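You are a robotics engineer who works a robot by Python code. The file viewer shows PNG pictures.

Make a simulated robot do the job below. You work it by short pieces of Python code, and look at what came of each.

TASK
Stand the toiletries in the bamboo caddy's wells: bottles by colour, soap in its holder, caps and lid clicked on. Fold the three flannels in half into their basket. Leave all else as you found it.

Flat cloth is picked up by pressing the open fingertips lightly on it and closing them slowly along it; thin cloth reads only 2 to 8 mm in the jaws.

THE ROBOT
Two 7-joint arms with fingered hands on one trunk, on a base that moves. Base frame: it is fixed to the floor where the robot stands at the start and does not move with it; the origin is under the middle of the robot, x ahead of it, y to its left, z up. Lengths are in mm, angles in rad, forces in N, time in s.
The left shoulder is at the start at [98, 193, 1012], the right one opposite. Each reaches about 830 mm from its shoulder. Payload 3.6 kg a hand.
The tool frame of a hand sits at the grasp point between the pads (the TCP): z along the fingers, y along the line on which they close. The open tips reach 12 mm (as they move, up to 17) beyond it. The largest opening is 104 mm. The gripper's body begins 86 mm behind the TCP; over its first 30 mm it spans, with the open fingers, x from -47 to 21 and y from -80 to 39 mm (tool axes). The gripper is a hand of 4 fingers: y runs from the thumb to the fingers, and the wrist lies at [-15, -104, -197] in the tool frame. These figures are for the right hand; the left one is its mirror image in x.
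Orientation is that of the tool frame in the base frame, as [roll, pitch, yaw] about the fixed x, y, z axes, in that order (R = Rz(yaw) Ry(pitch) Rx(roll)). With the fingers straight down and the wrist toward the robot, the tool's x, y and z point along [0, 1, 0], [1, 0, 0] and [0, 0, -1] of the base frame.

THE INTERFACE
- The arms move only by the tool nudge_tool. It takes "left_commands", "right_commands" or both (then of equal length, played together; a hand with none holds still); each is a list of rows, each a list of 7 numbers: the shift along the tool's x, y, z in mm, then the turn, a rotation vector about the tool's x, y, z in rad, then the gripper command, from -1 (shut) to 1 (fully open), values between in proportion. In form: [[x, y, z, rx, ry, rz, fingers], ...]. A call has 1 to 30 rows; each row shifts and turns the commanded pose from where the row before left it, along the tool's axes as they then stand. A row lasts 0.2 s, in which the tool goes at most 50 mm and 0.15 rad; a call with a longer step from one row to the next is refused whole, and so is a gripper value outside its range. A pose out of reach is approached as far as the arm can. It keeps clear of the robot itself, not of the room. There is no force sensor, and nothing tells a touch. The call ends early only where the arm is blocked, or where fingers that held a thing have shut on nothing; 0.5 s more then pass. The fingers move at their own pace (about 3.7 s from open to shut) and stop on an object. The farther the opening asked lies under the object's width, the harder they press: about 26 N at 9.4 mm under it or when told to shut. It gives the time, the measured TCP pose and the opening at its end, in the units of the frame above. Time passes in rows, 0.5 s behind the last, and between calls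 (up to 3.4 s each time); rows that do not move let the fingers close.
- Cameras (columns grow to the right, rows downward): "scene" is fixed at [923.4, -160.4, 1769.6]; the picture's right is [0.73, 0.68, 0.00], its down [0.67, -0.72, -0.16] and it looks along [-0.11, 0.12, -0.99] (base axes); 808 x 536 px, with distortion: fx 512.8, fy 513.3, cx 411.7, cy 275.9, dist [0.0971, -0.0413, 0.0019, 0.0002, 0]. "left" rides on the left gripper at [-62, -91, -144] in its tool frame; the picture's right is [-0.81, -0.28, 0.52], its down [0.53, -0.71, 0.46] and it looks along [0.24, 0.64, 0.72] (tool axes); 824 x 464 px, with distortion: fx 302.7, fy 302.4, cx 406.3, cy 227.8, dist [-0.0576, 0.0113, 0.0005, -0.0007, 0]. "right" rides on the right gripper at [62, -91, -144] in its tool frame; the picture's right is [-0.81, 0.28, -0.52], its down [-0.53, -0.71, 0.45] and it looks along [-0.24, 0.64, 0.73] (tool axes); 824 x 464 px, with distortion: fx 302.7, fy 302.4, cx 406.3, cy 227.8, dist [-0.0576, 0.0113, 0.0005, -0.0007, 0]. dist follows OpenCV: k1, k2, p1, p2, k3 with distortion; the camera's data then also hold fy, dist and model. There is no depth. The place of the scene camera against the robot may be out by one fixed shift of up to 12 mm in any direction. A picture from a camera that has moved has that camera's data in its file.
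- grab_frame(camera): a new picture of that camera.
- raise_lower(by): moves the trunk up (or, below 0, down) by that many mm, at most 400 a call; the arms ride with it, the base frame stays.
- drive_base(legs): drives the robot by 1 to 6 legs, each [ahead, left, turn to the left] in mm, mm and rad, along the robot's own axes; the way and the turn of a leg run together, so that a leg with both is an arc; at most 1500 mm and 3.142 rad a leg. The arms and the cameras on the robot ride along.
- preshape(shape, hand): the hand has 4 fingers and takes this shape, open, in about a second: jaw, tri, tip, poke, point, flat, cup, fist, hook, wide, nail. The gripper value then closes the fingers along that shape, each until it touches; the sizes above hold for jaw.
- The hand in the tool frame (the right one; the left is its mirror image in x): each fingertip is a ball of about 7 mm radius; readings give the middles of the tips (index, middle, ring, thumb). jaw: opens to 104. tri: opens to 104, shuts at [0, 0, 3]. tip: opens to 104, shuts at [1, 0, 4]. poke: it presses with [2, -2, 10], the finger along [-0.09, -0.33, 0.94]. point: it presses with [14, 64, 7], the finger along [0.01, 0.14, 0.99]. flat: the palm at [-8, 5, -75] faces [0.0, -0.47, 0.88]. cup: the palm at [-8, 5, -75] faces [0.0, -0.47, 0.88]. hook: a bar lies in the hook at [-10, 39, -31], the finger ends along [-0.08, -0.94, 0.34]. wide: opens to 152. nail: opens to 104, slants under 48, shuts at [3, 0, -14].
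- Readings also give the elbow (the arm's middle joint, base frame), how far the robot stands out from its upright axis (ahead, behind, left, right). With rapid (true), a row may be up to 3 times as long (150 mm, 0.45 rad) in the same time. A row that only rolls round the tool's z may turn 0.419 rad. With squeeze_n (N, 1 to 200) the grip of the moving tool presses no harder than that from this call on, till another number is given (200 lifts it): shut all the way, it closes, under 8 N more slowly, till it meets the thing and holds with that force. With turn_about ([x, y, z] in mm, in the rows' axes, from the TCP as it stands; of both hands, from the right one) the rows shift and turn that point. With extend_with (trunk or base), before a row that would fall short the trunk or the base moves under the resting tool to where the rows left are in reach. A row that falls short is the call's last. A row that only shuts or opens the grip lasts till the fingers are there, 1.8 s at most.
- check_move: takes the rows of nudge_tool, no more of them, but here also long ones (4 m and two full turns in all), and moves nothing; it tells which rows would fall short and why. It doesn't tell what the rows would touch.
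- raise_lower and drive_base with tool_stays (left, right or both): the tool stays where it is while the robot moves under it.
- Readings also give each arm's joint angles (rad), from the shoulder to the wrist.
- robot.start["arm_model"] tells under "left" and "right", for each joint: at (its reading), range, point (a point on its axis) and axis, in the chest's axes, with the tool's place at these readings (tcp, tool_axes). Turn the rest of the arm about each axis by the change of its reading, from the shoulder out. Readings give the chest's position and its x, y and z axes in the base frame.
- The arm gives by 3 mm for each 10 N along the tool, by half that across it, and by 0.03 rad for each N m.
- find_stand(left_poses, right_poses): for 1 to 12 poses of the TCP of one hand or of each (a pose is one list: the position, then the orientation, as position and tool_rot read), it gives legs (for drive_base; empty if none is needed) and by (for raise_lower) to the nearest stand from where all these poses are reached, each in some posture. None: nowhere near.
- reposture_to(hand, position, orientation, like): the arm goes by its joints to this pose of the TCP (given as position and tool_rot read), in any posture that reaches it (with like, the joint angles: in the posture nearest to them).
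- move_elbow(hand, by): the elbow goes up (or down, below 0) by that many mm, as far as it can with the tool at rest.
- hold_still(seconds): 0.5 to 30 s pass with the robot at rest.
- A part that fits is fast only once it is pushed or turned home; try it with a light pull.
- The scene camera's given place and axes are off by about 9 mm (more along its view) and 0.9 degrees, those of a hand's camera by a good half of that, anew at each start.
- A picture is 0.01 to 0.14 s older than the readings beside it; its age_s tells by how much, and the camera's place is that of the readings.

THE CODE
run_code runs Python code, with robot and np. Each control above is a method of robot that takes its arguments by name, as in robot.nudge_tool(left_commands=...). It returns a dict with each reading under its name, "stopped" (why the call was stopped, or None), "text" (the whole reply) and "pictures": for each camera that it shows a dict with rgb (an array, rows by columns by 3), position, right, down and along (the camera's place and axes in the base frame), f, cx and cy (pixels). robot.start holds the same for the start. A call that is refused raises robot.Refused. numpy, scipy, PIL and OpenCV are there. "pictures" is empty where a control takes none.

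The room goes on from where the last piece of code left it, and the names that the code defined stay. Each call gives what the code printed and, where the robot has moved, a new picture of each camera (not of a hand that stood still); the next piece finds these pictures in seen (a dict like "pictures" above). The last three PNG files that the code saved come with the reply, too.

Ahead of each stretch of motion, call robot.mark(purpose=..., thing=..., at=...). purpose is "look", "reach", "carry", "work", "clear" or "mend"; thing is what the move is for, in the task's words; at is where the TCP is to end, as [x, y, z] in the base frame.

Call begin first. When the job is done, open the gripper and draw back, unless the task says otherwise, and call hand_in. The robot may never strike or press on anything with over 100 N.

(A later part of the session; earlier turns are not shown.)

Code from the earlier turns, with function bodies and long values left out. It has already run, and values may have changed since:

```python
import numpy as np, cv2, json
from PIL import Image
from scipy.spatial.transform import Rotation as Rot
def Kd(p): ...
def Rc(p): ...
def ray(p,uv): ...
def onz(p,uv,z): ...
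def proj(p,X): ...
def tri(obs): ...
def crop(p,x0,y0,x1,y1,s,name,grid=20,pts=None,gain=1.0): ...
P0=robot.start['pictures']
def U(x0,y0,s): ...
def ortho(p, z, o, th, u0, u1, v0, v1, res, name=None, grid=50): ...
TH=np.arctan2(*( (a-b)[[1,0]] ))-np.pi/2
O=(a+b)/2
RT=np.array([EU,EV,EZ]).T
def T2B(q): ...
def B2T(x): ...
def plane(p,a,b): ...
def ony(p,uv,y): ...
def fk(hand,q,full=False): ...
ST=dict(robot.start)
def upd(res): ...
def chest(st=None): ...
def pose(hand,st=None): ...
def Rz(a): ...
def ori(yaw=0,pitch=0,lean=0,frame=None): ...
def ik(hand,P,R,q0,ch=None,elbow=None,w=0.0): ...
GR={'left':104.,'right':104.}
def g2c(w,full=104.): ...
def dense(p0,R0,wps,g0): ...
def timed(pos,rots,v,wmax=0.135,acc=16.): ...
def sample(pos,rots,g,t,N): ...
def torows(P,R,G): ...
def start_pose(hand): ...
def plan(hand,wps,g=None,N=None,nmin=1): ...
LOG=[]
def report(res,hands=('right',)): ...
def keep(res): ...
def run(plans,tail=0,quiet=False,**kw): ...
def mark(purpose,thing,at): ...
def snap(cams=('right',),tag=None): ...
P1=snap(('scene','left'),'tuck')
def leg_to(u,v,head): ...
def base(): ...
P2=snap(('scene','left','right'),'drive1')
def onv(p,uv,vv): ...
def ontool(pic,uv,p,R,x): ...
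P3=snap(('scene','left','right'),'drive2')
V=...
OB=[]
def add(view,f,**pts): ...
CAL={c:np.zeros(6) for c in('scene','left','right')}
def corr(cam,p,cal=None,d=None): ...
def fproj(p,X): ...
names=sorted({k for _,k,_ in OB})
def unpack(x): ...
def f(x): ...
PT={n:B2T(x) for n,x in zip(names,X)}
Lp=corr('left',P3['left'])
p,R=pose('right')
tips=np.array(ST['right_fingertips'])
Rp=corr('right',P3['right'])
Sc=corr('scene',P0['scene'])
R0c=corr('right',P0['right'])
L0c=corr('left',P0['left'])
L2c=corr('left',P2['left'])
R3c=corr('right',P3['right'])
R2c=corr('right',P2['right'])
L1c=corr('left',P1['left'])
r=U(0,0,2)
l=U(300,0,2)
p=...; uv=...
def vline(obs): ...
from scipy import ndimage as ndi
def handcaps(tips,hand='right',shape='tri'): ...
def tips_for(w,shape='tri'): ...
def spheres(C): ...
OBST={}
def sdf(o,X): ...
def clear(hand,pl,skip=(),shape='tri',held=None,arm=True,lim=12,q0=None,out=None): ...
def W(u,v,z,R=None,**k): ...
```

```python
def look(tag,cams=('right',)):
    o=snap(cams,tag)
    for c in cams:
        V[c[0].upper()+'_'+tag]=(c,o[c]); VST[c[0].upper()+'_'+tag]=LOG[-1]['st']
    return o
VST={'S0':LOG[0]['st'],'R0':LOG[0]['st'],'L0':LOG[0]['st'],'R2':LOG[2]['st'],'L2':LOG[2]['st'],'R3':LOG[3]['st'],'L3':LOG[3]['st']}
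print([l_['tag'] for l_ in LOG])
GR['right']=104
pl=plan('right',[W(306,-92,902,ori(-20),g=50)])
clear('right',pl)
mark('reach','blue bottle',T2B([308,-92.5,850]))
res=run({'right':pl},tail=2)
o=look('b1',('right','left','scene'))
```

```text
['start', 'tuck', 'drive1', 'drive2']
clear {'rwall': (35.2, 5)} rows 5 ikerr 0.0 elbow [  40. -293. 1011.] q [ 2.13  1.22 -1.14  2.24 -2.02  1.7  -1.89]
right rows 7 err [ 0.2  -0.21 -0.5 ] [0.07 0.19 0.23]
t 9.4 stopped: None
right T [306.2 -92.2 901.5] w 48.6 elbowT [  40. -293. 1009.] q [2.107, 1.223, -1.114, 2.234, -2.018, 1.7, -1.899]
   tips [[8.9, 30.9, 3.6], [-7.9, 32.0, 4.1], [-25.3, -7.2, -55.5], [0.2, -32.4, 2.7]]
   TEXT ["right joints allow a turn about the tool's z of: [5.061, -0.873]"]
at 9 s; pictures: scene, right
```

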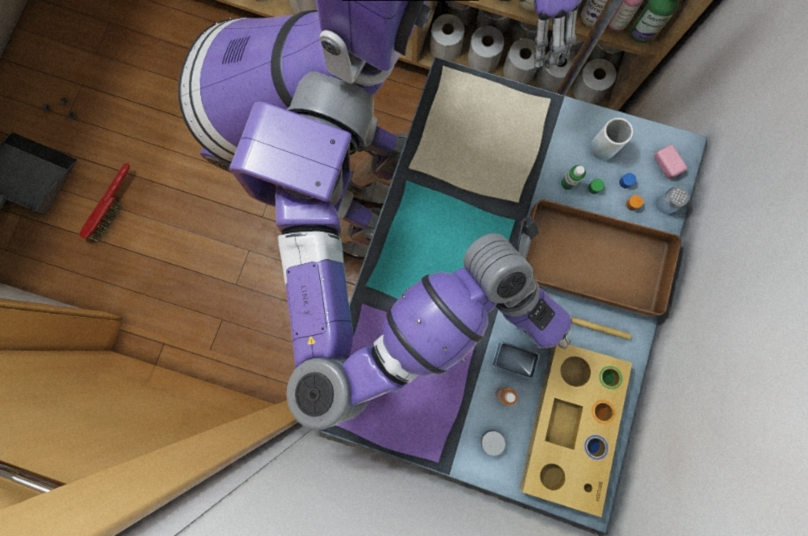

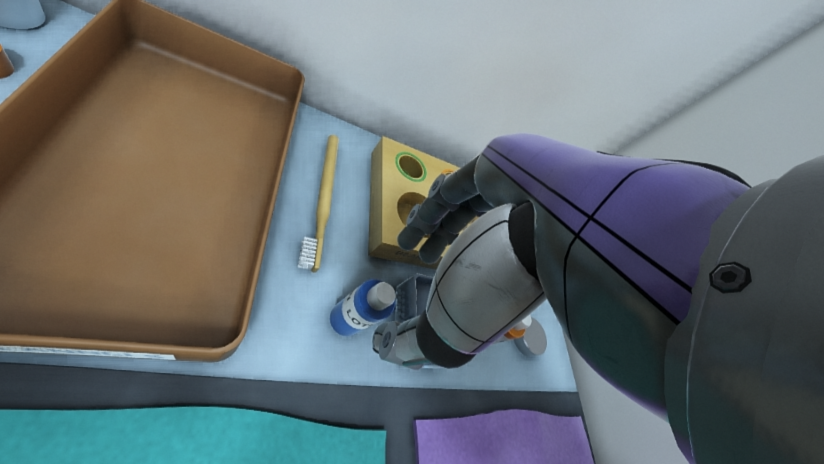

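```python
PAR={};PRI={}
def par(k,v,sd=5.,mean=None):
    PAR[k]=float(v);PRI[k]=(float(v if mean is None else mean),sd)
CSD={'scene':[9,9,12,12,12,12],'left':[3,3,4,6,6,6],'right':[3,3,4,6,6,6]}
for c in CAL:
    for i in range(6): par(f'{c}.{i}',CAL[c][i],CSD[c][i],0)
def vkeys(v):
    ks=[f'{v}:{i}' for i in range(6)]
    if ks[0] not in PAR:
        for i,k in enumerate(ks): par(k,0,(.4 if i<3 else 1.0) if V[v][0]!='scene' else 1e-3)
    return ks
_RC={}
def camof(v,cal=None,d=None):
    cam,p=V[v]
    if v not in _RC: _RC[v]=Rc(p)
    R=_RC[v]
    if cal is None: cal=np.array([PAR[f'{cam}.{i}'] for i in range(6)])
    if d is None: d=np.array([PAR[k] for k in vkeys(v)])
    pos=p['position']+R@cal[:3]+d[:3];R2=cv2.Rodrigues(d[3:]/1000)[0]@R@cv2.Rodrigues(cal[3:]/1000)[0]
    q=dict(p);q['position']=pos;q['_R']=R2;q['right'],q['down'],q['along']=R2.T;return q
MOUNT={}
def toolcam(v,cal=None):
    """camera of view v in its own tool frame"""
    cam,p=V[v]
    if cam not in MOUNT:
        ps=[];Rs=[]
        for w in V:
            if V[w][0]==cam:
                tp,tR=pose(cam,VST[w]);ps.append((V[w][1]['position']-tp)@tR);Rs.append(tR.T@Rc(V[w][1]))
        MOUNT[cam]=(np.mean(ps,0),Rot.from_matrix(np.array(Rs)).mean().as_matrix());print(cam,'mount',np.array(ps))
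    mp,R=MOUNT[cam]
    if cal is None: cal=np.array([PAR[f'{cam}.{i}'] for i in range(6)])
    R2=R@cv2.Rodrigues(cal[3:]/1000)[0]
    q=dict(p);q['position']=mp+R@cal[:3];q['_R']=R2;q['right'],q['down'],q['along']=R2.T;return q
STATIC=np.array([(472,152),(488,131),(520,128),(600,145),(700,154),(750,177),(824,145),(824,464),(664,464),(658,422),(598,388),(558,342),(540,305),(505,335),(470,368),(440,370),(415,345),(412,315),(428,270),(448,232),(480,207),(472,190)])
def handmask(v):
    cam,p=V[v];m=np.zeros(p['rgb'].shape[:2],np.uint8)
    if cam=='scene': return m
    poly=STATIC.copy()
    if cam=='left': poly[:,0]=820-poly[:,0]
    cv2.fillPoly(m,[poly],1)
    tc=toolcam(v);t=np.array(VST[v][cam+'_fingertips'],float)
    C=handcaps(t,cam)[:9];b=np.array([0,-39.7,-51.7]);ip=(b+t[3])/2+np.array([0,-(1+(60+t[3][1])*.27),4]);C+=[(b,ip,11),(ip,t[3],9)]
    for s_ in spheres(C):
        uv=fproj(tc,s_[:3])[0];d=(s_[:3]-tc['position'])@tc['along'];cv2.circle(m,(int(uv[0]),int(uv[1])),int(s_[3]*303/d+2.5),1,-1)
    return m
class F:  # feature: keys, pts(vals,data)->Nx3, gen(vals,cam)->data,data2 ; frame 'T' or 'tool'
    def __init__(s,name,keys,pts,gen,frame='T',sig=1.): s.name,s.keys,s.pts,s.gen,s.frame,s.sig=name,keys,pts,gen,frame,sig
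FE={}
def cylpts(v,d):  # v: u,v,r,z0,z1,(a,b tilt about z1) ; d: phi,s
    z=v[3]+(v[4]-v[3])*d[:,1];X=np.c_[v[2]*np.cos(d[:,0]),v[2]*np.sin(d[:,0]),z]
    if len(v)>5: X[:,2]-=v[7];X=X@cv2.Rodrigues(np.array([v[5],v[6],0.])/1000)[0].T;X[:,2]+=v[7]
    return X+[v[0],v[1],0]
def cyl(name,keys,parts,frame='T',sig=1.,n=36):
    """parts: top (whole rim at z1), topfar, topnear, bot (near rim at z0), sil (sides) or ('sil',s0,s1)"""
    def gen(v,c):
        az=np.arctan2(c[1]-v[1],c[0]-v[0]);dist=np.hypot(c[1]-v[1],c[0]-v[0]);h=np.arccos(min(.99,v[2]/max(dist,1e-3)));D=[];E=[]
        for p in parts:
            if p=='top': ph=np.linspace(0,2*np.pi,n,endpoint=False);s_=1
            elif p=='topfar': ph=az+np.linspace(h,2*np.pi-h,n*2//3);s_=1
            elif p=='topnear': ph=az+np.linspace(-h*.9,h*.9,n//2);s_=1
            elif p=='bot': ph=az+np.linspace(-h*.9,h*.9,n//2);s_=0
            else:
                s0,s1=(.08,.92) if p=='sil' else p[1:]
                m=max(3,int(abs(v[4]-v[3])*(s1-s0)/3))
                for sg in(-1,1):
                    d=np.c_[np.full(m,az+sg*h),np.linspace(s0,s1,m)];D.append(d);E.append(d+[0,.01])
                continue
            d=np.c_[ph,np.full(len(ph),s_)];D.append(d);E.append(d+[.01,0])
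        return np.concatenate(D),np.concatenate(E)
    FE[name]=F(name,keys,cylpts,gen,frame,sig)
def rectpts(v,d):  # v: u,v,hu,hv,deg,z ; d: a,b in -1..1
    c,s_=np.cos(np.radians(v[4])),np.sin(np.radians(v[4]));a=d[:,0]*v[2];b=d[:,1]*v[3]
    return np.c_[v[0]+c*a-s_*b,v[1]+s_*a+c*b,np.full(len(a),v[5])]
def rect(name,keys,sides='nflr',n=16,ext=.9,frame='T',sig=1.):
    def gen(v,c):
        D=[];E=[];t=np.linspace(-ext,ext,n);o=np.ones(n)
        for s_ in sides:
            d={'n':np.c_[-o,t],'f':np.c_[o,t],'l':np.c_[t,o],'r':np.c_[t,-o]}[s_];D.append(d);E.append(d+([0,.01] if s_ in'nf' else[.01,0]))
        return np.concatenate(D),np.concatenate(E)
    FE[name]=F(name,keys,rectpts,gen,frame,sig)
_IM={};_MK={}
def edges(v,uv,nrm,rng):
    if v not in _IM: _IM[v]=[ndi.spline_filter(V[v][1]['rgb'][...,c].astype(float),3) for c in range(3)];_MK[v]=handmask(v)
    s_=np.arange(-rng-1.5,rng+1.51,.125);tg=np.c_[-nrm[:,1],nrm[:,0]]
    Q=uv[:,None,None,:]+s_[None,:,None,None]*nrm[:,None,None,:]+np.array([-.8,0,.8])[None,None,:,None]*tg[:,None,None,:]
    pr=np.stack([ndi.map_coordinates(im,[Q[...,1],Q[...,0]],order=3,prefilter=False,mode='nearest').mean(2) for im in _IM[v]],-1)
    g=np.linalg.norm(ndi.gaussian_filter1d(pr,3,axis=1,order=1,mode='nearest'),axis=2)*8
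    pk=(g[:,1:-1]>=g[:,2:])&(g[:,1:-1]>g[:,:-2])&(abs(s_[1:-1])<=rng)[None]
    sc=np.where(pk,g[:,1:-1]*np.exp(-.5*(s_[1:-1]/(rng*.7))**2),0);i=sc.argmax(1)+1;k=np.arange(len(uv))
    a,b,c=g[k,i-1],g[k,i],g[k,i+1];off=s_[i]+.125*.5*(a-c)/np.minimum(a-2*b+c,-1e-9)
    return off,np.where(sc.max(1)>0,b,0)
USE={}   # (view,feature)->options
BL={}
def getcam(v,f,cal=None,d=None): return camof(v,cal,d) if f.frame=='T' else toolcam(v,cal)
FLIP=np.array([1,-1,-1.])  # held things are modelled with z up: (x,-y,-z) of the tool
def toworld(f,X): return T2B(X) if f.frame=='T' else X*FLIP
def occluded(v,f,X,skip):
    c=B2T(camof(v)['position']);bad=np.zeros(len(X),bool)
    for k,o in VOB.get(v,OBST).items():
        if k in skip or k in('back','rwall','table','shelf','basket'): continue
        d=c-X;L=np.linalg.norm(d,axis=1)[:,None];d=d/L
        for s_ in np.arange(4,160,4): bad|=sdf(o,X+d*s_)<1.0
    return bad
VOB={}
def measure(v,fn,rng):
    f=FE[fn];vals=np.array([PAR[k] for k in f.keys]);cam=getcam(v,f);opt=USE[(v,fn)]
    c=B2T(cam['position']) if f.frame=='T' else cam['position']*FLIP
    D,E=f.gen(vals,c);X=f.pts(vals,D);Xw=toworld(f,X)
    uv=fproj(cam,Xw);tg=fproj(cam,toworld(f,f.pts(vals,E)))-uv;tg/=np.linalg.norm(tg,axis=1)[:,None]+1e-12;nrm=np.c_[tg[:,1],-tg[:,0]]
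    H,Wd=cam['rgb'].shape[:2];cc=(Xw-cam['position'])@cam['_R']
    ok=(uv[:,0]>4)&(uv[:,0]<Wd-5)&(uv[:,1]>4)&(uv[:,1]<H-5)&(cc[:,2]>20)&(np.hypot(cc[:,0],cc[:,1])<1.9*cc[:,2])
    if not ok.any(): BL.pop((v,fn),None);return
    uv[~ok]=10;off,g=edges(v,uv,nrm,rng)
    if not opt.get('nomask'): ok&=_MK[v][uv[:,1].astype(int),uv[:,0].astype(int)]==0
    if f.frame=='T': ok&=~occluded(v,f,X,opt.get('own',())+OWN.get(fn,()))
    if 'sel' in opt: ok&=opt['sel'](uv,D)
    ok&=g>opt.get('gmin',9)
    if ok.sum()<3: BL.pop((v,fn),None);return
    BL[(v,fn)]=dict(D=D[ok],m=(uv+off[:,None]*nrm)[ok],n=nrm[ok],sig=f.sig*opt.get('sig',1)*(.35+4/g[ok]))
OWN={}
def blockres(key,b,vals=None):
    v,fn=key;f=FE[fn];ks=[f'{V[v][0]}.{i}' for i in range(6)]+vkeys(v)+list(f.keys)
    x=np.array([PAR[k] for k in ks]) if vals is None else vals
    uv=fproj(getcam(v,f,x[:6],x[6:12]),toworld(f,f.pts(x[12:],b['D'])))
    r=((uv-b['m'])*b['n']).sum(1)/b['sig']
    return r,ks,x
def solve(keys=None,free=None,iters=3):
    blocks={k:b for k,b in BL.items() if keys is None or k in keys}
    for it in range(iters):
        allk=[];
        for k,b in blocks.items(): allk+=blockres(k,b)[1]
        allk=[k for k in dict.fromkeys(allk) if free is None or free(k)];ix={k:i for i,k in enumerate(allk)}
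        Hs=np.diag([1/PRI[k][1]**2 for k in allk]);gr=np.array([(PAR[k]-PRI[k][0])/PRI[k][1]**2 for k in allk])
        for k,b in blocks.items():
            r,ks,x=blockres(k,b);js=[j for j,q in enumerate(ks) if q in ix]
            if not js: continue
            J=np.zeros((len(r),len(js)))
            for a,j in enumerate(js):
                y=x.copy();y[j]+=1e-3;J[:,a]=(blockres(k,b,y)[0]-r)/1e-3
            w=1/(1+(r/1.2)**2)*min(1,14/len(r));ii=np.array([ix[ks[j]] for j in js])
            np.add.at(Hs,(ii[:,None],ii[None,:]),J.T@(J*w[:,None]));np.add.at(gr,ii,J.T@(w*r))
        dx=-np.linalg.solve(Hs,gr)
        for k,d in zip(allk,dx): PAR[k]+=d
    SD.update(dict(zip(allk,np.sqrt(np.diag(np.linalg.inv(Hs))))))
SD={}
def fit(keys=None,free=None,rngs=(3,2,1.5),allblocks=False):
    ks=list(USE) if keys is None else keys
    for rng in rngs:
        for v,fn in ks:
            if (v,fn) in USE: measure(v,fn,rng)
        solve(None if (keys is None or allblocks) else set(keys),free,2)
def show(v,box,s,name,feats=None,gain=1.3,extra=None):
    x0,y0,x1,y1=box;c=np.clip(V[v][1]['rgb'][y0:y1,x0:x1]*gain,0,255).astype(np.uint8);c=cv2.resize(c,None,fx=s,fy=s,interpolation=cv2.INTER_CUBIC).copy()
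    def dot(q,col,r=1):
        if np.all(np.abs(q)<5000): cv2.circle(c,(int(round((q[0]-x0+.5)*s-.5)),int(round((q[1]-y0+.5)*s-.5))),r,col,-1)
    for (vv,fn) in list(USE)+[(v,f) for f in (feats or [])]:
        if vv!=v: continue
        f=FE[fn];vals=np.array([PAR[k] for k in f.keys]);cam=getcam(v,f)
        D,E=f.gen(vals,B2T(cam['position']) if f.frame=='T' else cam['position']*FLIP)
        for q in fproj(cam,toworld(f,f.pts(vals,D))): dot(q,(255,0,0),1)
        if (v,fn) in BL:
            for q in BL[(v,fn)]['m']: dot(q,(0,255,0),1)
    for q in (extra if extra is not None else []): dot(q,(255,255,0),2)
    for x in range((x0//20+1)*20,x1,20): X=int((x-x0+.5)*s);cv2.line(c,(X,0),(X,8),(255,255,0),1);cv2.putText(c,str(x),(X-12,20),0,.4,(255,255,0),1)
    for y in range((y0//20+1)*20,y1,20): Y=int((y-y0+.5)*s);cv2.line(c,(0,Y),(8,Y),(255,255,0),1);cv2.putText(c,str(y),(10,Y+4),0,.4,(255,255,0),1)
    Image.fromarray(c).save(name)
def pp(*pre):
    print('  '.join(f'{k}={PAR[k]:.2f}±{SD.get(k,0):.2f}' for k in PAR if k.startswith(pre)))
# manual points as blocks
def ptfeat(n,X):
    for a,x in zip('uvz',X): par(f'p_{n}.{a}',x,30)
    FE['p_'+n]=F('p_'+n,[f'p_{n}.{a}' for a in'uvz'],lambda v,d:np.tile(v,(len(d),1)),None)
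def ptobs(v,n,uv,sig=.5): BL[(v,'p_'+n)]=dict(D=np.zeros((2,1)),m=np.array([uv,uv],float),n=np.eye(2),sig=np.array([sig,sig]))
for n in names:
    if n.startswith(('cream','teal','purp','lab','matl')): ptfeat(n,PT[n])
for v,n,uv in OB:
    if 'p_'+n in FE: ptobs(v,n,uv)
# models
par('zt',805,2);par('zc',836.4,2)
for k,x in zip(('u','v','hu','hv','th'),(441,-234,62.5,130,1.8)): par('cad.'+k,x)
rect('cad',['cad.u','cad.v','cad.hu','cad.hv','cad.th','zc'],n=20);OWN['cad']=('caddy',)
par('wbot.r',14.5,2)
for n,r in dict(wg=0,wo=0,wb=0,wcup=25.8,wbuds=21,wbr=6.7).items():
    par(n+'.u',PT[n][0]);par(n+'.v',PT[n][1])
    if r: par(n+'.r',r,2)
    cyl(n,[n+'.u',n+'.v',(n+'.r') if r else 'wbot.r','zt','zc'],['top']);OWN[n]=('caddy',)
for k,x in zip(('u','v','hu','hv'),(416.5,-237.3,24.5,37)): par('ws.'+k,x)
rect('ws',['ws.u','ws.v','ws.hu','ws.hv','cad.th','zc'],n=10,ext=.8);OWN['ws']=('caddy',)
par('bot.r',13.5,2);par('bot.zs',864,3);par('bot.zn',875.5,3);par('bot.rn',7.8,2);par('bot.l0',833,4);par('bot.l1',855,4);par('cap.r',13,2);par('cap.z',822.3,2)
for n,k in dict(bB='bneck',oB='oneck',gB='gneck').items():
    par(n+'.u',PT[k][0]);par(n+'.v',PT[k][1])
    cyl(n,[n+'.u',n+'.v','bot.r','zt','bot.zs'],['bot',('sil',.05,.45)]);cyl(n+'n',[n+'.u',n+'.v','bot.rn','bot.zs','bot.zn'],['topfar','bot','sil'],n=24);OWN[n]=OWN[n+'n']=(n,)
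for n,k in dict(bC='bcap',oC='ocap',gC='gcap').items():
    par(n+'.u',PT[k][0]);par(n+'.v',PT[k][1]);cyl(n,[n+'.u',n+'.v','cap.r','zt','cap.z'],['topfar','bot','sil']);OWN[n]=(n,)
par('lid.u',315.3);par('lid.v',-308.7);par('lid.r',20.5,2);par('lid.z',817,2);cyl('lid',['lid.u','lid.v','lid.r','zt','lid.z'],['top','bot']);OWN['lid']=('lid',)
par('cup.u',362);par('cup.v',281);par('cup.r',24,2);par('cup.z',893,6);par('cup.ri',21,2);par('cup.rb',24,2)
cyl('cup',['cup.u','cup.v','cup.r','zt','cup.z'],['topfar','sil']);cyl('cupi',['cup.u','cup.v','cup.ri','zt','cup.z'],['top']);OWN['cup']=OWN['cupi']=('cup',)
for k,x in zip(('u','v','hu','hv','th','z'),(128,-15,132,369,0,806)): par('mat.'+k,x)
rect('mat',['mat.u','mat.v','mat.hu','mat.hv','mat.th','mat.z'],'f',n=50,ext=.97)
for v in V: VOB[v]=dict(OBST)
show('R_b1',(270,110,580,390),4,'a.png',['bB','bBn','cad','wg','wcup','mat','lid'])
show('R3',(40,0,340,200),5,'b.png',['gB','gBn','bC','oC','gC','cup','cupi'])
show('S0',(440,290,686,536),5,'c.png',['bB','bBn','oB','oBn','cad','wg','wo','wb','wbr','wbuds','ws','wcup','mat','lid'])
```

```text
at 9 s; pictures: a.png, b.png, c.png
```

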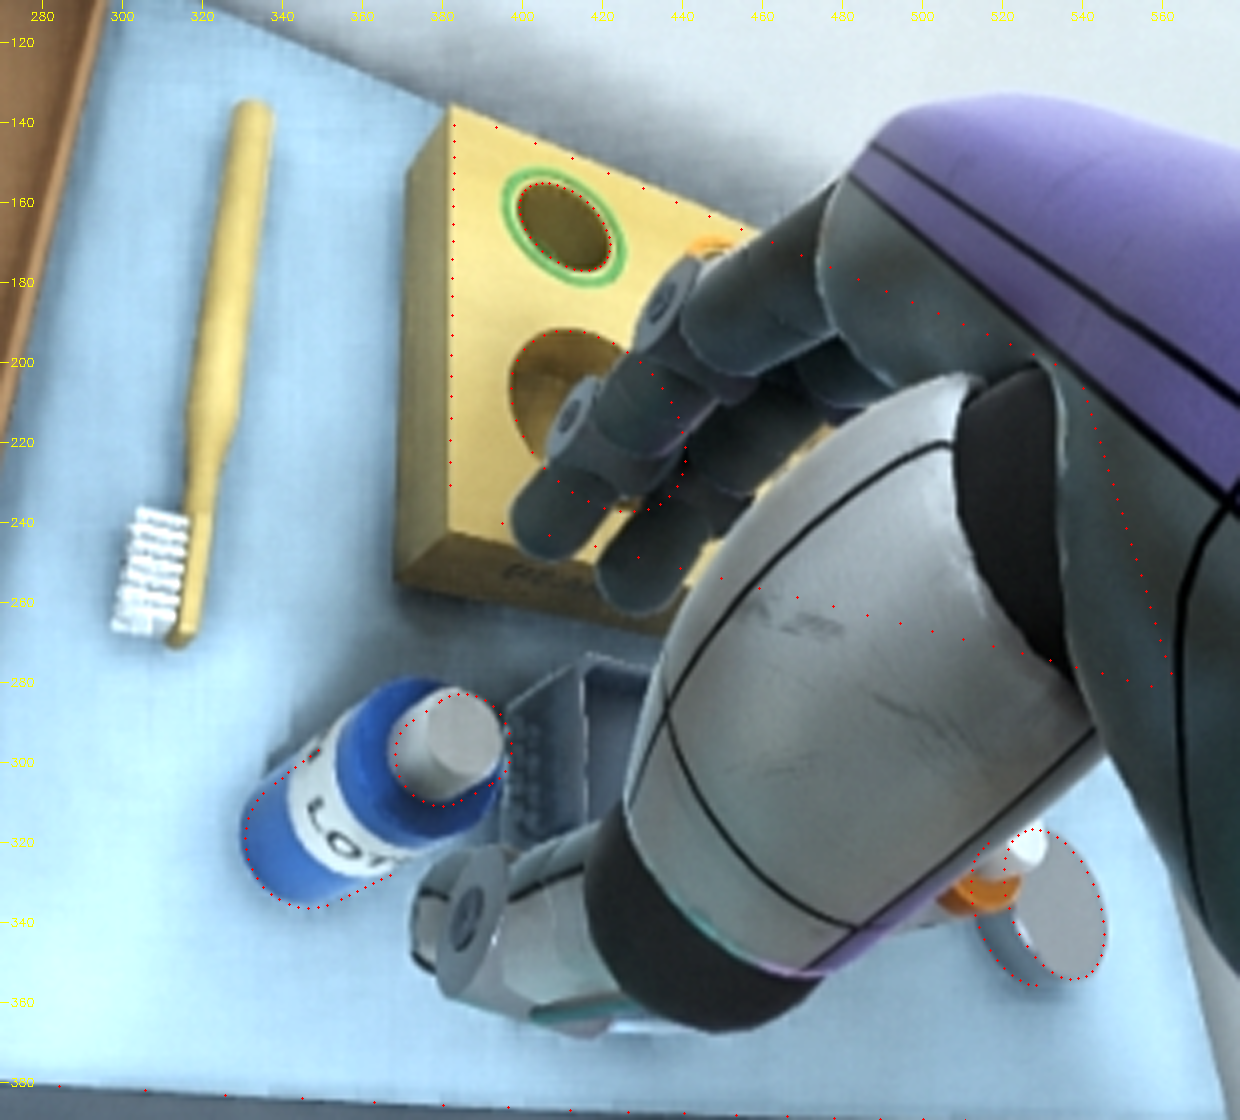

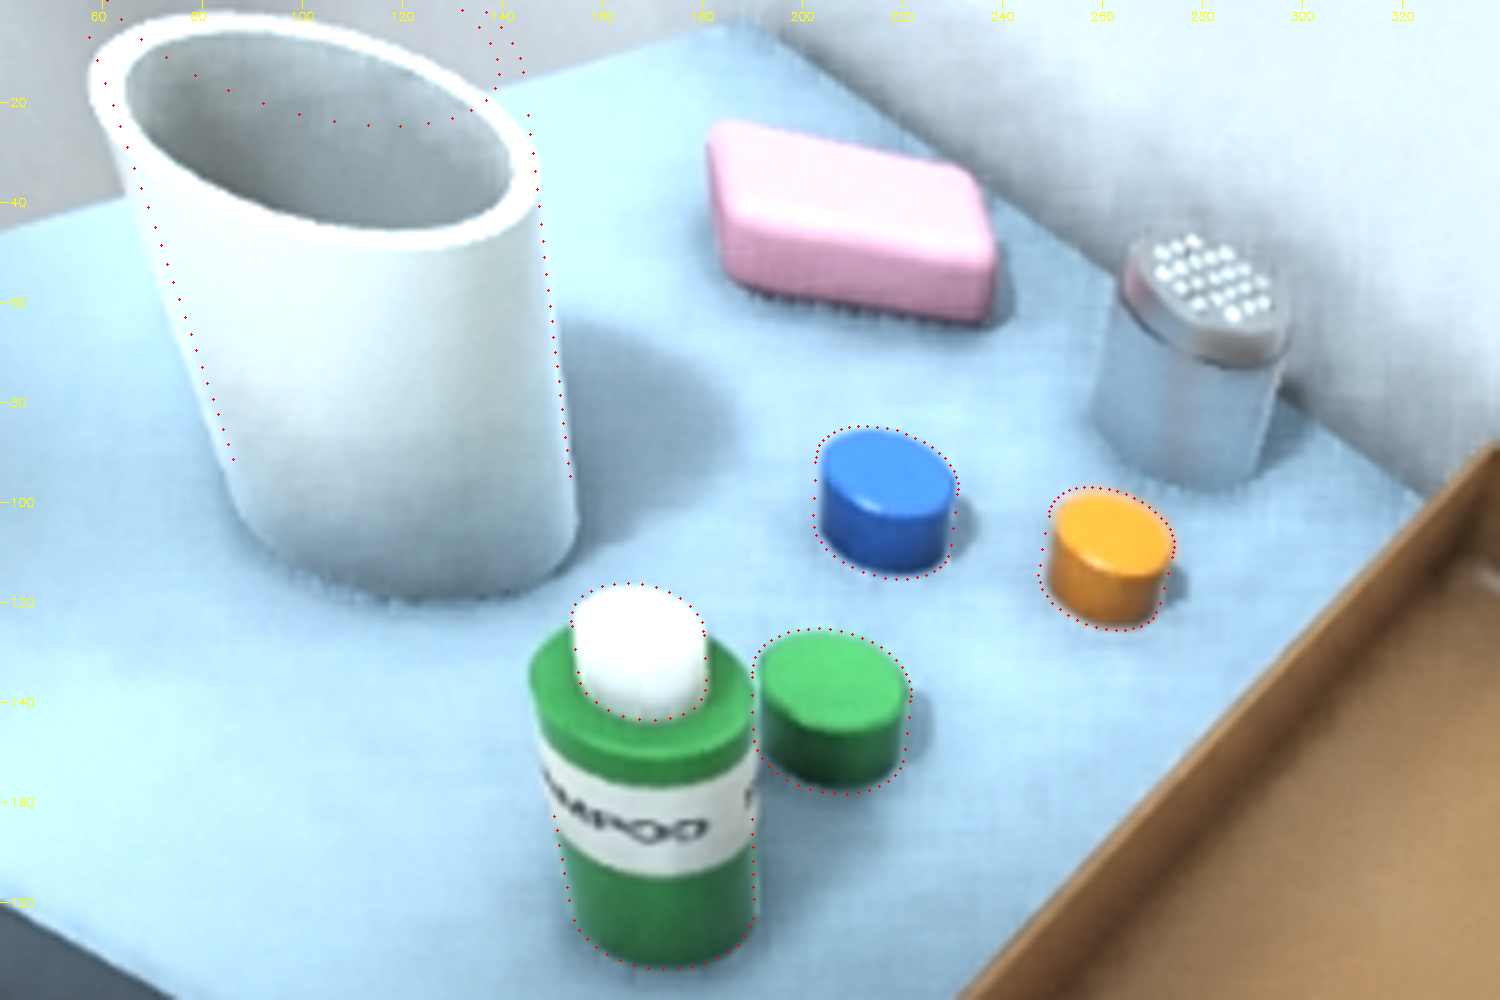

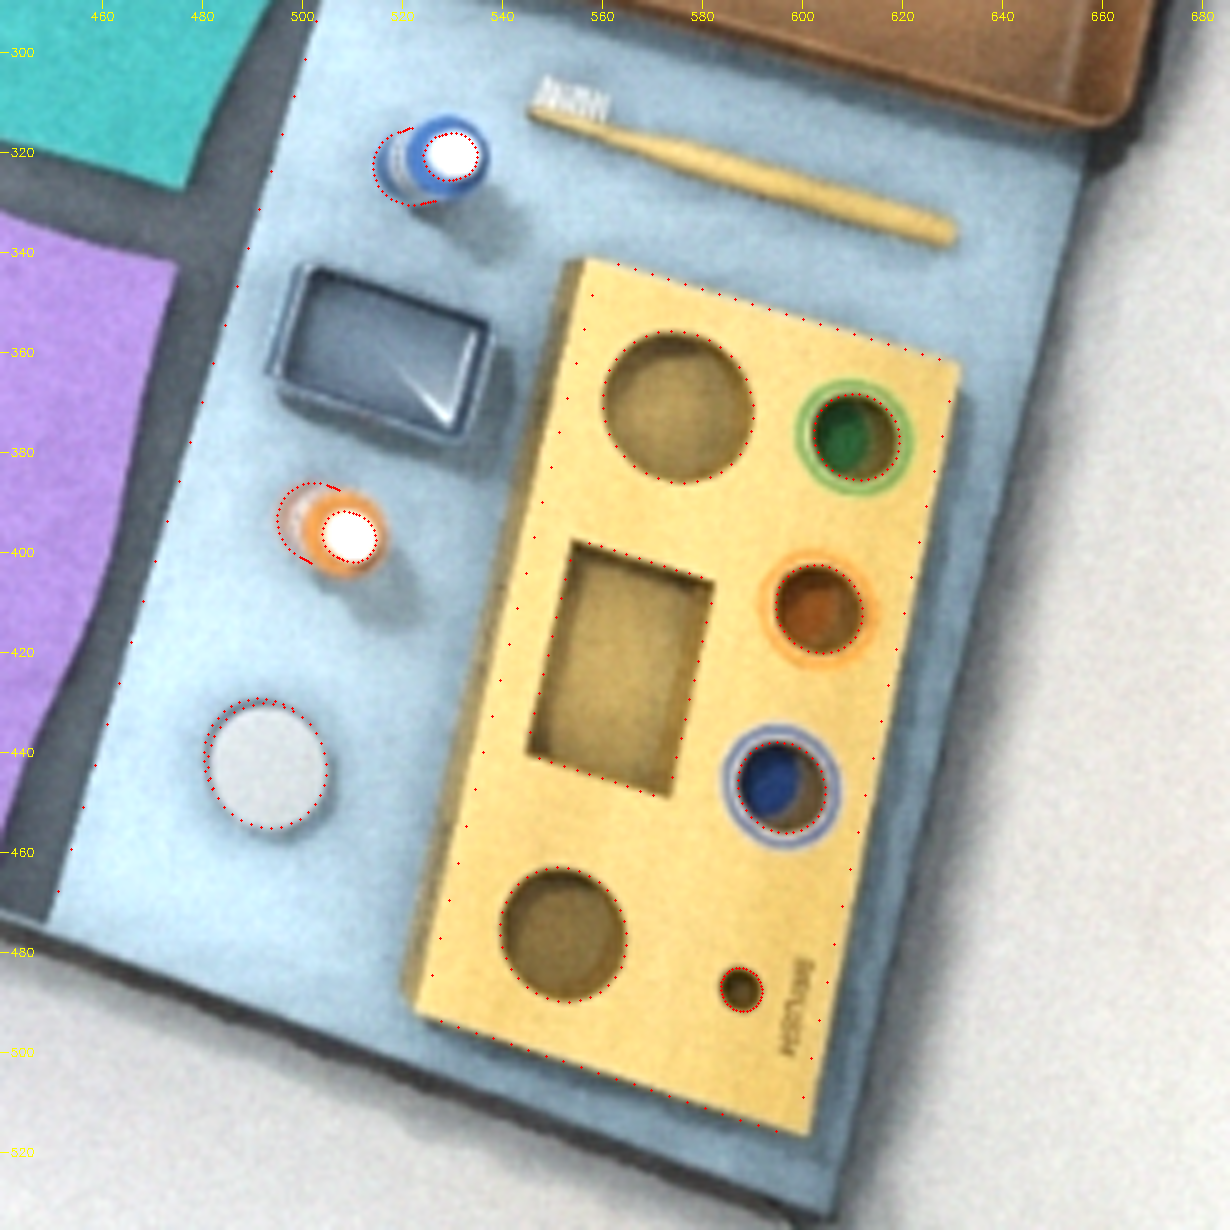

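```python
par('cup.z',882,5);par('cup.v',282);par('cup.r',24.5,2);par('cad.u',438.5);par('cad.hu',66);par('cap.r',12.2,2)
par('tip.r',7,.5)
def ballfeat(v,i,a0,a1):
    """silhouette of fingertip i in view v, picture angles a0..a1 (deg, 0 right, 90 down)"""
    cam=V[v][0];c0=np.array(VST[v][cam+'_fingertips'][i],float);n=f'tip{i}_{v}'
    for a,x in zip('xyz',c0): par(f'{n}.{a}',x,.4)
    tc=toolcam(v);d=c0-tc['position'];d/=np.linalg.norm(d);e1=tc['right']-d*(tc['right']@d);e1/=np.linalg.norm(e1);e2=np.cross(d,e1)
    def pts(vals,D): return (vals[:3]+vals[3]*(np.cos(D)*e1+np.sin(D)*e2))*FLIP
    def gen(vals,c): D=np.radians(np.linspace(a0,a1,16))[:,None];return D,D+.01
    FE[n]=F(n,[f'{n}.{a}' for a in'xyz']+['tip.r'],pts,gen,'tool');USE[(v,n)]=dict(nomask=True,gmin=5)
ballfeat('R_b1',0,50,215);ballfeat('R_b1',1,50,205);ballfeat('R3',0,70,200);ballfeat('R3',1,50,200);ballfeat('R2',0,70,200);ballfeat('R2',1,50,200);ballfeat('R0',0,70,200);ballfeat('R0',1,50,200)
def use(v,*fs,**opt):
    for f in fs: USE[(v,f)]=dict(opt)
ALL=['bB','bBn','oB','oBn','gB','gBn','bC','oC','gC','cup','cupi','lid','cad','wg','wo','wb','wbr','wbuds','ws','wcup','mat']
use('S0',*ALL);use('R3',*ALL);use('R2',*ALL);use('R_b1',*ALL);use('R0',*[a for a in ALL if a not in('wg','wo','wb')]);
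use('L0','bB','bBn','cad','wcup','wg','mat','ws');use('L2','bB','bBn','oB','oBn','cad','wcup','wbuds','ws','mat');use('L3','bB','bBn','cad','wcup','wg','wbuds','ws','mat')
b=U(270,110,4)
for n,uv in dict(teal_fr=(385.5,430.3),purp_fl=(415.2,419.2)).items(): pass
import time;t=time.time();fit();print(time.time()-t)
pp('right.','left.','scene.');pp('z','cad','w','bot','cap','lid','cup','mat','bB','oB','gB','bC','oC','gC','tip.')
pp('R0:','R2:','R3:','R_b1:')
show('R_b1',(270,110,580,390),4,'a.png')
show('R3',(40,0,340,200),5,'b.png')
show('S0',(440,290,686,536),5,'c.png')
```

```text
right mount [[  63.06  -90.21 -142.94]
 [  62.76  -89.8  -142.94]
 [  62.62  -89.85 -142.84]
 [  62.95  -90.17 -142.78]]
left mount [[ -62.48  -91.47 -143.46]
 [ -62.54  -91.38 -143.49]
 [ -62.71  -90.99 -143.57]
 [ -62.71  -90.99 -143.57]]
7.31513237953186
scene.0=-9.80±2.09  scene.1=-2.12±2.03  scene.2=15.99±1.45  scene.3=-13.74±1.99  scene.4=0.07±2.22  scene.5=-0.69±1.24  left.0=-4.65±0.77  left.1=2.10±0.67  left.2=3.43±1.06  left.3=1.12±1.14  left.4=7.59±1.34  left.5=-0.54±1.18  right.0=2.71±0.26  right.1=3.43±0.27  right.2=3.46±0.81  right.3=6.27±1.01  right.4=-11.06±0.93  right.5=-5.66±1.04
zt=803.74±0.60  zc=834.39±0.61  cad.u=440.06±0.70  cad.v=-233.06±0.58  cad.hu=66.06±0.20  cad.hv=129.78±0.27  cad.th=2.35±0.14  wbot.r=14.55±0.08  wg.u=472.09±0.69  wg.v=-136.85±0.53  wo.u=474.54±0.72  wo.v=-196.64±0.58  wb.u=476.98±0.77  wb.v=-256.45±0.64  wcup.u=412.72±0.64  wcup.v=-146.15±0.50  wcup.r=25.62±0.12  wbuds.u=419.83±0.76  wbuds.v=-325.71±0.66  wbuds.r=20.53±0.16  wbr.u=479.65±0.82  wbr.v=-323.20±0.69  wbr.r=6.60±0.16  ws.u=416.17±0.69  ws.v=-236.83±0.58  ws.hu=24.91±0.19  ws.hv=36.81±0.22  bot.r=13.28±0.07  bot.zs=862.83±0.59  bot.zn=874.07±0.58  bot.rn=7.67±0.06  bot.l0=833.00±0.00  bot.l1=855.00±0.00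  cap.r=12.08±0.09  cap.z=820.92±0.65  bB.u=308.27±0.55  bB.v=-91.17±0.43  oB.u=309.89±0.61  oB.v=-223.86±0.52  gB.u=314.95±0.60  gB.v=191.62±0.53  bC.u=416.61±0.70  bC.v=225.74±0.63  oC.u=439.39±0.69  oC.v=187.75±0.60  gC.u=364.00±0.64  gC.v=197.41±0.57  lid.u=314.70±0.69  lid.v=-307.93±0.64  lid.r=20.85±0.17  lid.z=816.27±0.62  cup.u=357.05±0.69  cup.v=277.02±0.66  cup.r=24.57±0.09  cup.z=882.08±0.71  cup.ri=21.22±0.13  cup.rb=24.00±0.00  mat.u=127.80±3.55  mat.v=-15.04±5.00  mat.hu=131.80±3.55  mat.hv=368.99±5.00  mat.th=-0.09±0.07  mat.z=803.97±0.59  tip.r=6.77±0.09
R_b1:0=0.07±0.31  R_b1:1=-0.36±0.32  R_b1:2=0.31±0.28  R_b1:3=0.33±0.73  R_b1:4=0.84±0.80  R_b1:5=0.09±0.67  R3:0=0.03±0.29  R3:1=0.23±0.31  R3:2=-0.10±0.29  R3:3=-0.18±0.72  R3:4=0.10±0.78  R3:5=0.62±0.63  R2:0=-0.09±0.32  R2:1=0.06±0.32  R2:2=-0.00±0.33  R2:3=0.11±0.77  R2:4=-0.29±0.78  R2:5=-0.45±0.71  R0:0=0.09±0.38  R0:1=-0.01±0.38  R0:2=0.09±0.36  R0:3=-0.24±0.82  R0:4=-1.11±0.73  R0:5=0.25±0.75
at 9 s; pictures: a.png, b.png, c.png
```

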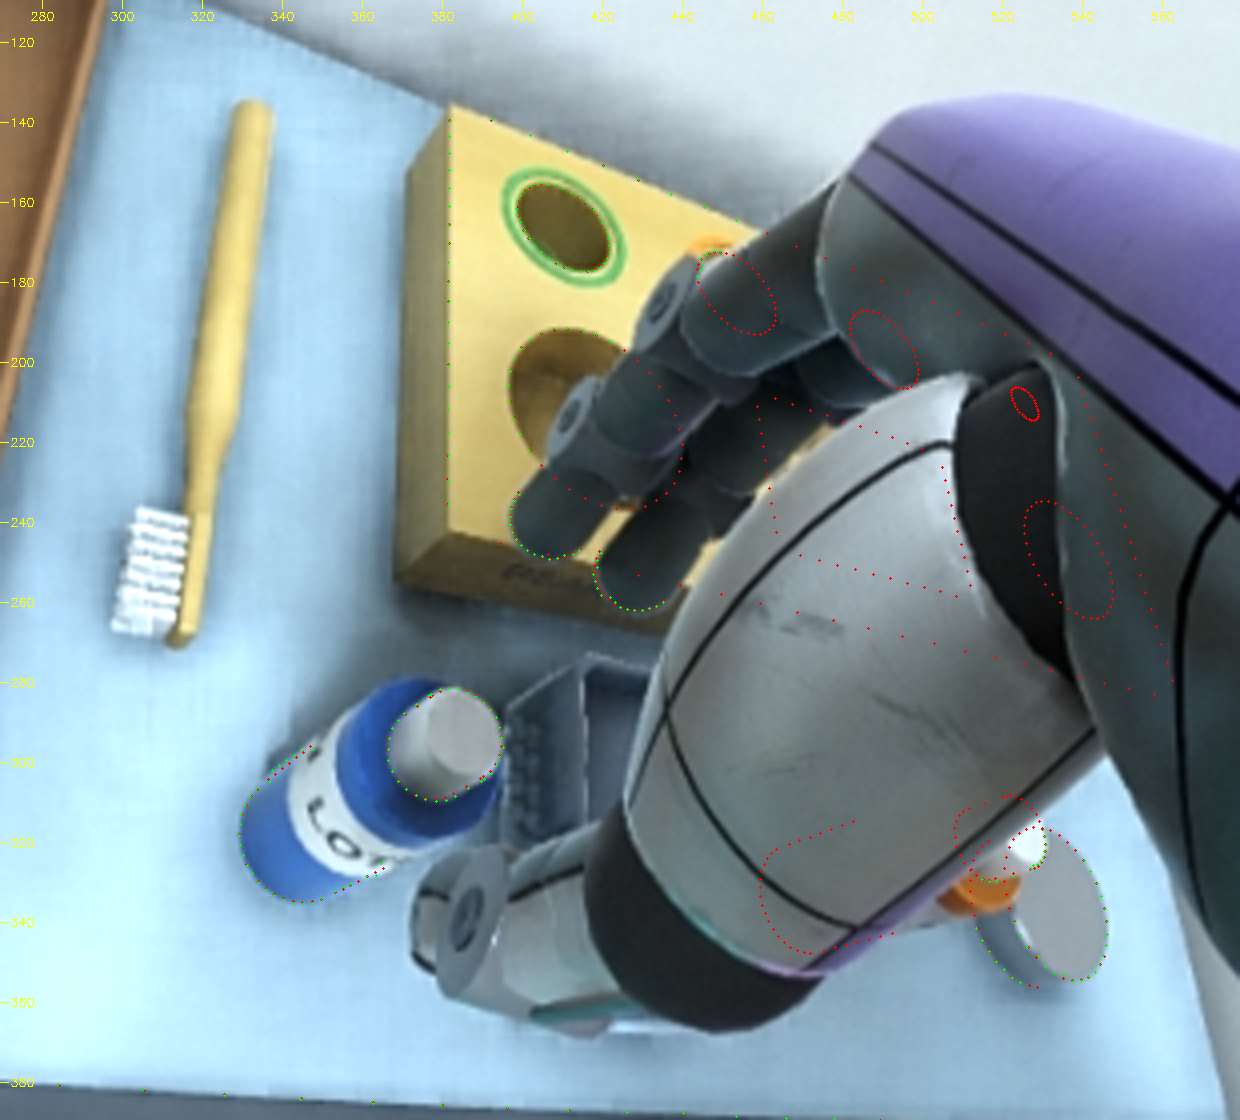

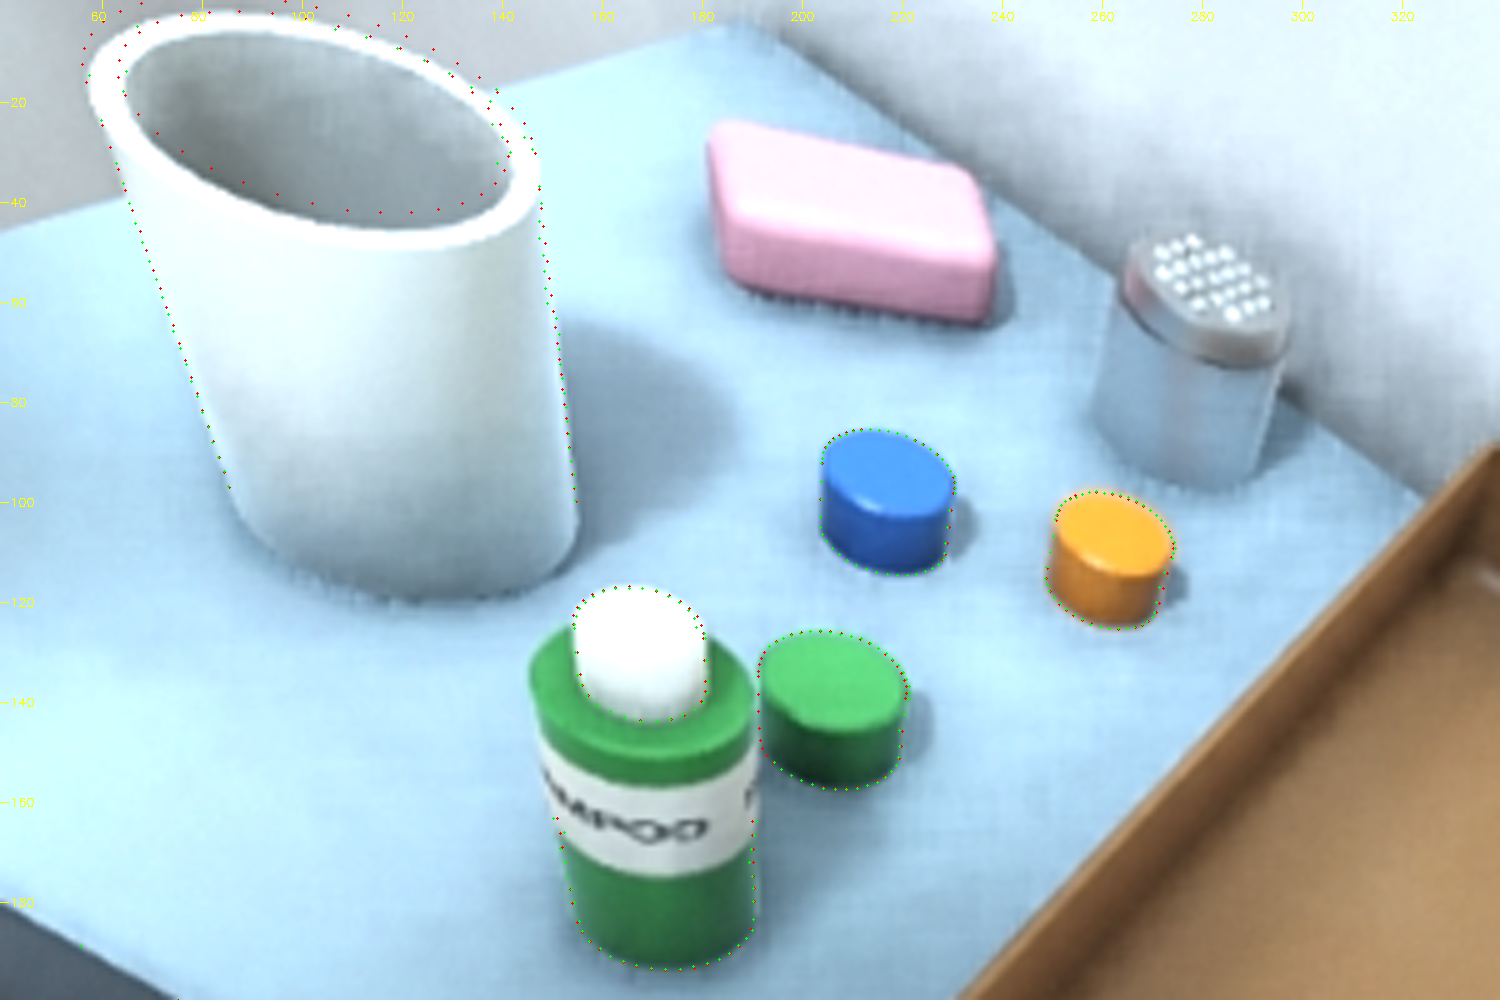

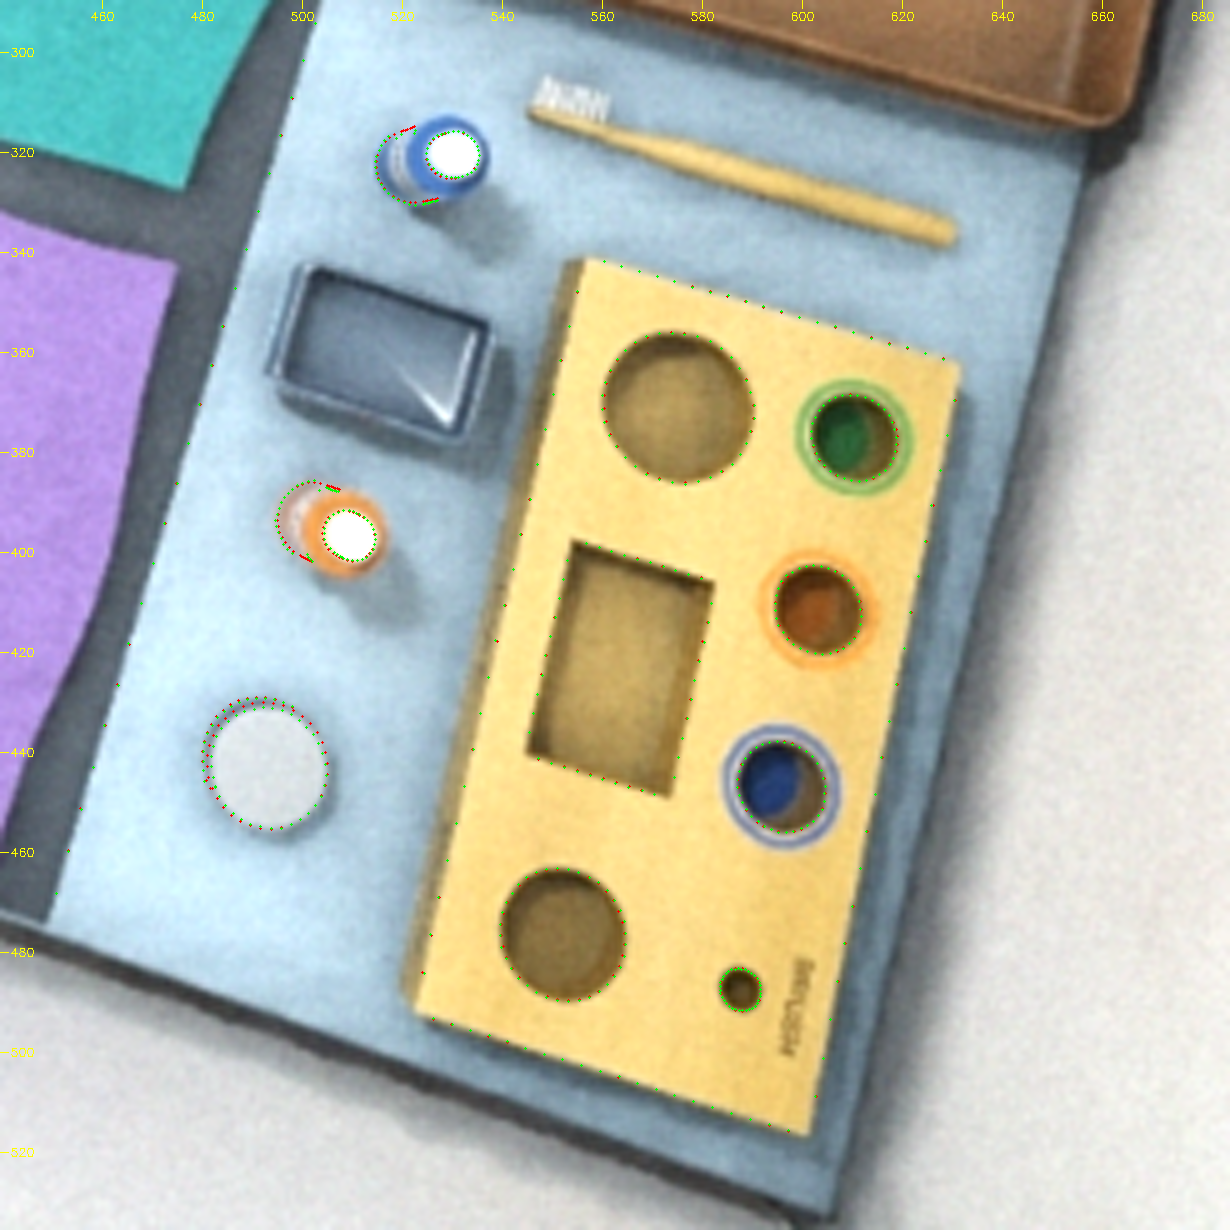

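```python
def sync():
    zt,zc=PAR['zt'],PAR['zc']
    OBST['table']=('box',267,-15,272,371,0,780,zt);OBST['caddy']=('box',PAR['cad.u'],PAR['cad.v'],66,130,PAR['cad.th'],zt,zc)
sync()
def at(u,v,z,R,off=(0,0,0),**k):
    """waypoint that puts the tool point off at table point u,v,z"""
    return dict(p=T2B([u,v,z])-R@np.array(off,float),R=R,**k)
def grip(hand,w,n=None,rows=1):
    kw={} if n is None else dict(squeeze_n=n)
    res=upd(robot.nudge_tool(**{hand+'_commands':[[0,0,0,0,0,0,g2c(w)]]*rows},**kw));GR[hand]=w;report(res,(hand,));return res
Rg=ori(-20)
pl=plan('right',[at(PAR['bB.u'],PAR['bB.v'],872,Rg,(.4,.4,0),g=44,v=25),at(PAR['bB.u'],PAR['bB.v'],849,Rg,(.4,.4,0),g=40,v=15)])
clear('right',pl)
res=run({'right':pl})
o=look('b2')
res=grip('right',0,15)
o=look('b3',('right','left'))
crop(V['R_b2'][1],330,210,480,360,7,'a.png',gain=1.4)
crop(V['R_b3'][1],330,210,480,360,7,'b.png',gain=1.4)
```

```text
Traceback (most recent call last):
  File "code23", line 13, in <module>
    pl=plan('right',[at(PAR['bB.u'],PAR['bB.v'],872,Rg,(.4,.4,0),g=44,v=25),at(PAR['bB.u'],PAR['bB.v'],849,Rg,(.4,.4,0),g=40,v=15)])
                     ~~^^^^^^^^^^^^^^^^^^^^^^^^^^^^^^^^^^^^^^^^^^^^^^^^^^^^
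TypeError: at() got multiple values for argument 'v'
at 9 s; pictures: none, as the robot has not moved
```

```python
def at(u_,v_,z_,R,off=(0,0,0),**k): return dict(p=T2B([u_,v_,z_])-R@np.array(off,float),R=R,**k)
def W(u_,v_,z_,R=None,**k):
    d=dict(p=T2B([u_,v_,z_]),**k)
    if R is not None: d['R']=R
    return d
pl=plan('right',[at(PAR['bB.u'],PAR['bB.v'],872,Rg,(.4,.4,0),g=44,v=25),at(PAR['bB.u'],PAR['bB.v'],849,Rg,(.4,.4,0),g=40,v=15)])
clear('right',pl)
res=run({'right':pl})
o=look('b2')
res=grip('right',0,15)
o=look('b3',('right','left'))
crop(V['R_b2'][1],330,210,480,360,7,'a.png',gain=1.4)
crop(V['R_b3'][1],330,210,480,360,7,'b.png',gain=1.4)
```

```text
clear {'rwall': (32.0, 4), 'bB': (1.0, 4)} rows 4 ikerr 0.0 elbow [  31. -296.  994.] q [ 2.    1.25 -1.18  2.27 -2.15  1.59 -1.84]
right rows 4 err [-0.2   0.23  0.  ] [ 0.07  0.19 -0.17]
t 10.7 stopped: None
right T [307.6 -91.2 849. ] w 39.4 elbowT [  32. -296.  993.] q [1.984, 1.248, -1.173, 2.269, -2.145, 1.599, -1.838]
   tips [[9.0, 26.7, 4.4], [-7.4, 27.7, 3.5], [-25.4, -6.2, -55.7], [-0.7, -28.1, 2.4]]
   TEXT ["right joints allow a turn about the tool's z of: [5.236, -0.873]"]
t 12.4 stopped: None
right T [307.5 -91.3 849.1] w 20.1 elbowT [  32. -296.  993.] q [1.984, 1.248, -1.171, 2.269, -2.143, 1.599, -1.838]
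   tips [[9.4, 15.6, 4.5], [-9.3, 16.2, 4.6], [-24.7, -6.6, -61.5], [-0.1, -20.5, 2.7]]
   TEXT ["right joints allow a turn about the tool's z of: [5.236, -0.873]"]
at 12 s; pictures: scene, right, a.png, b.png
```

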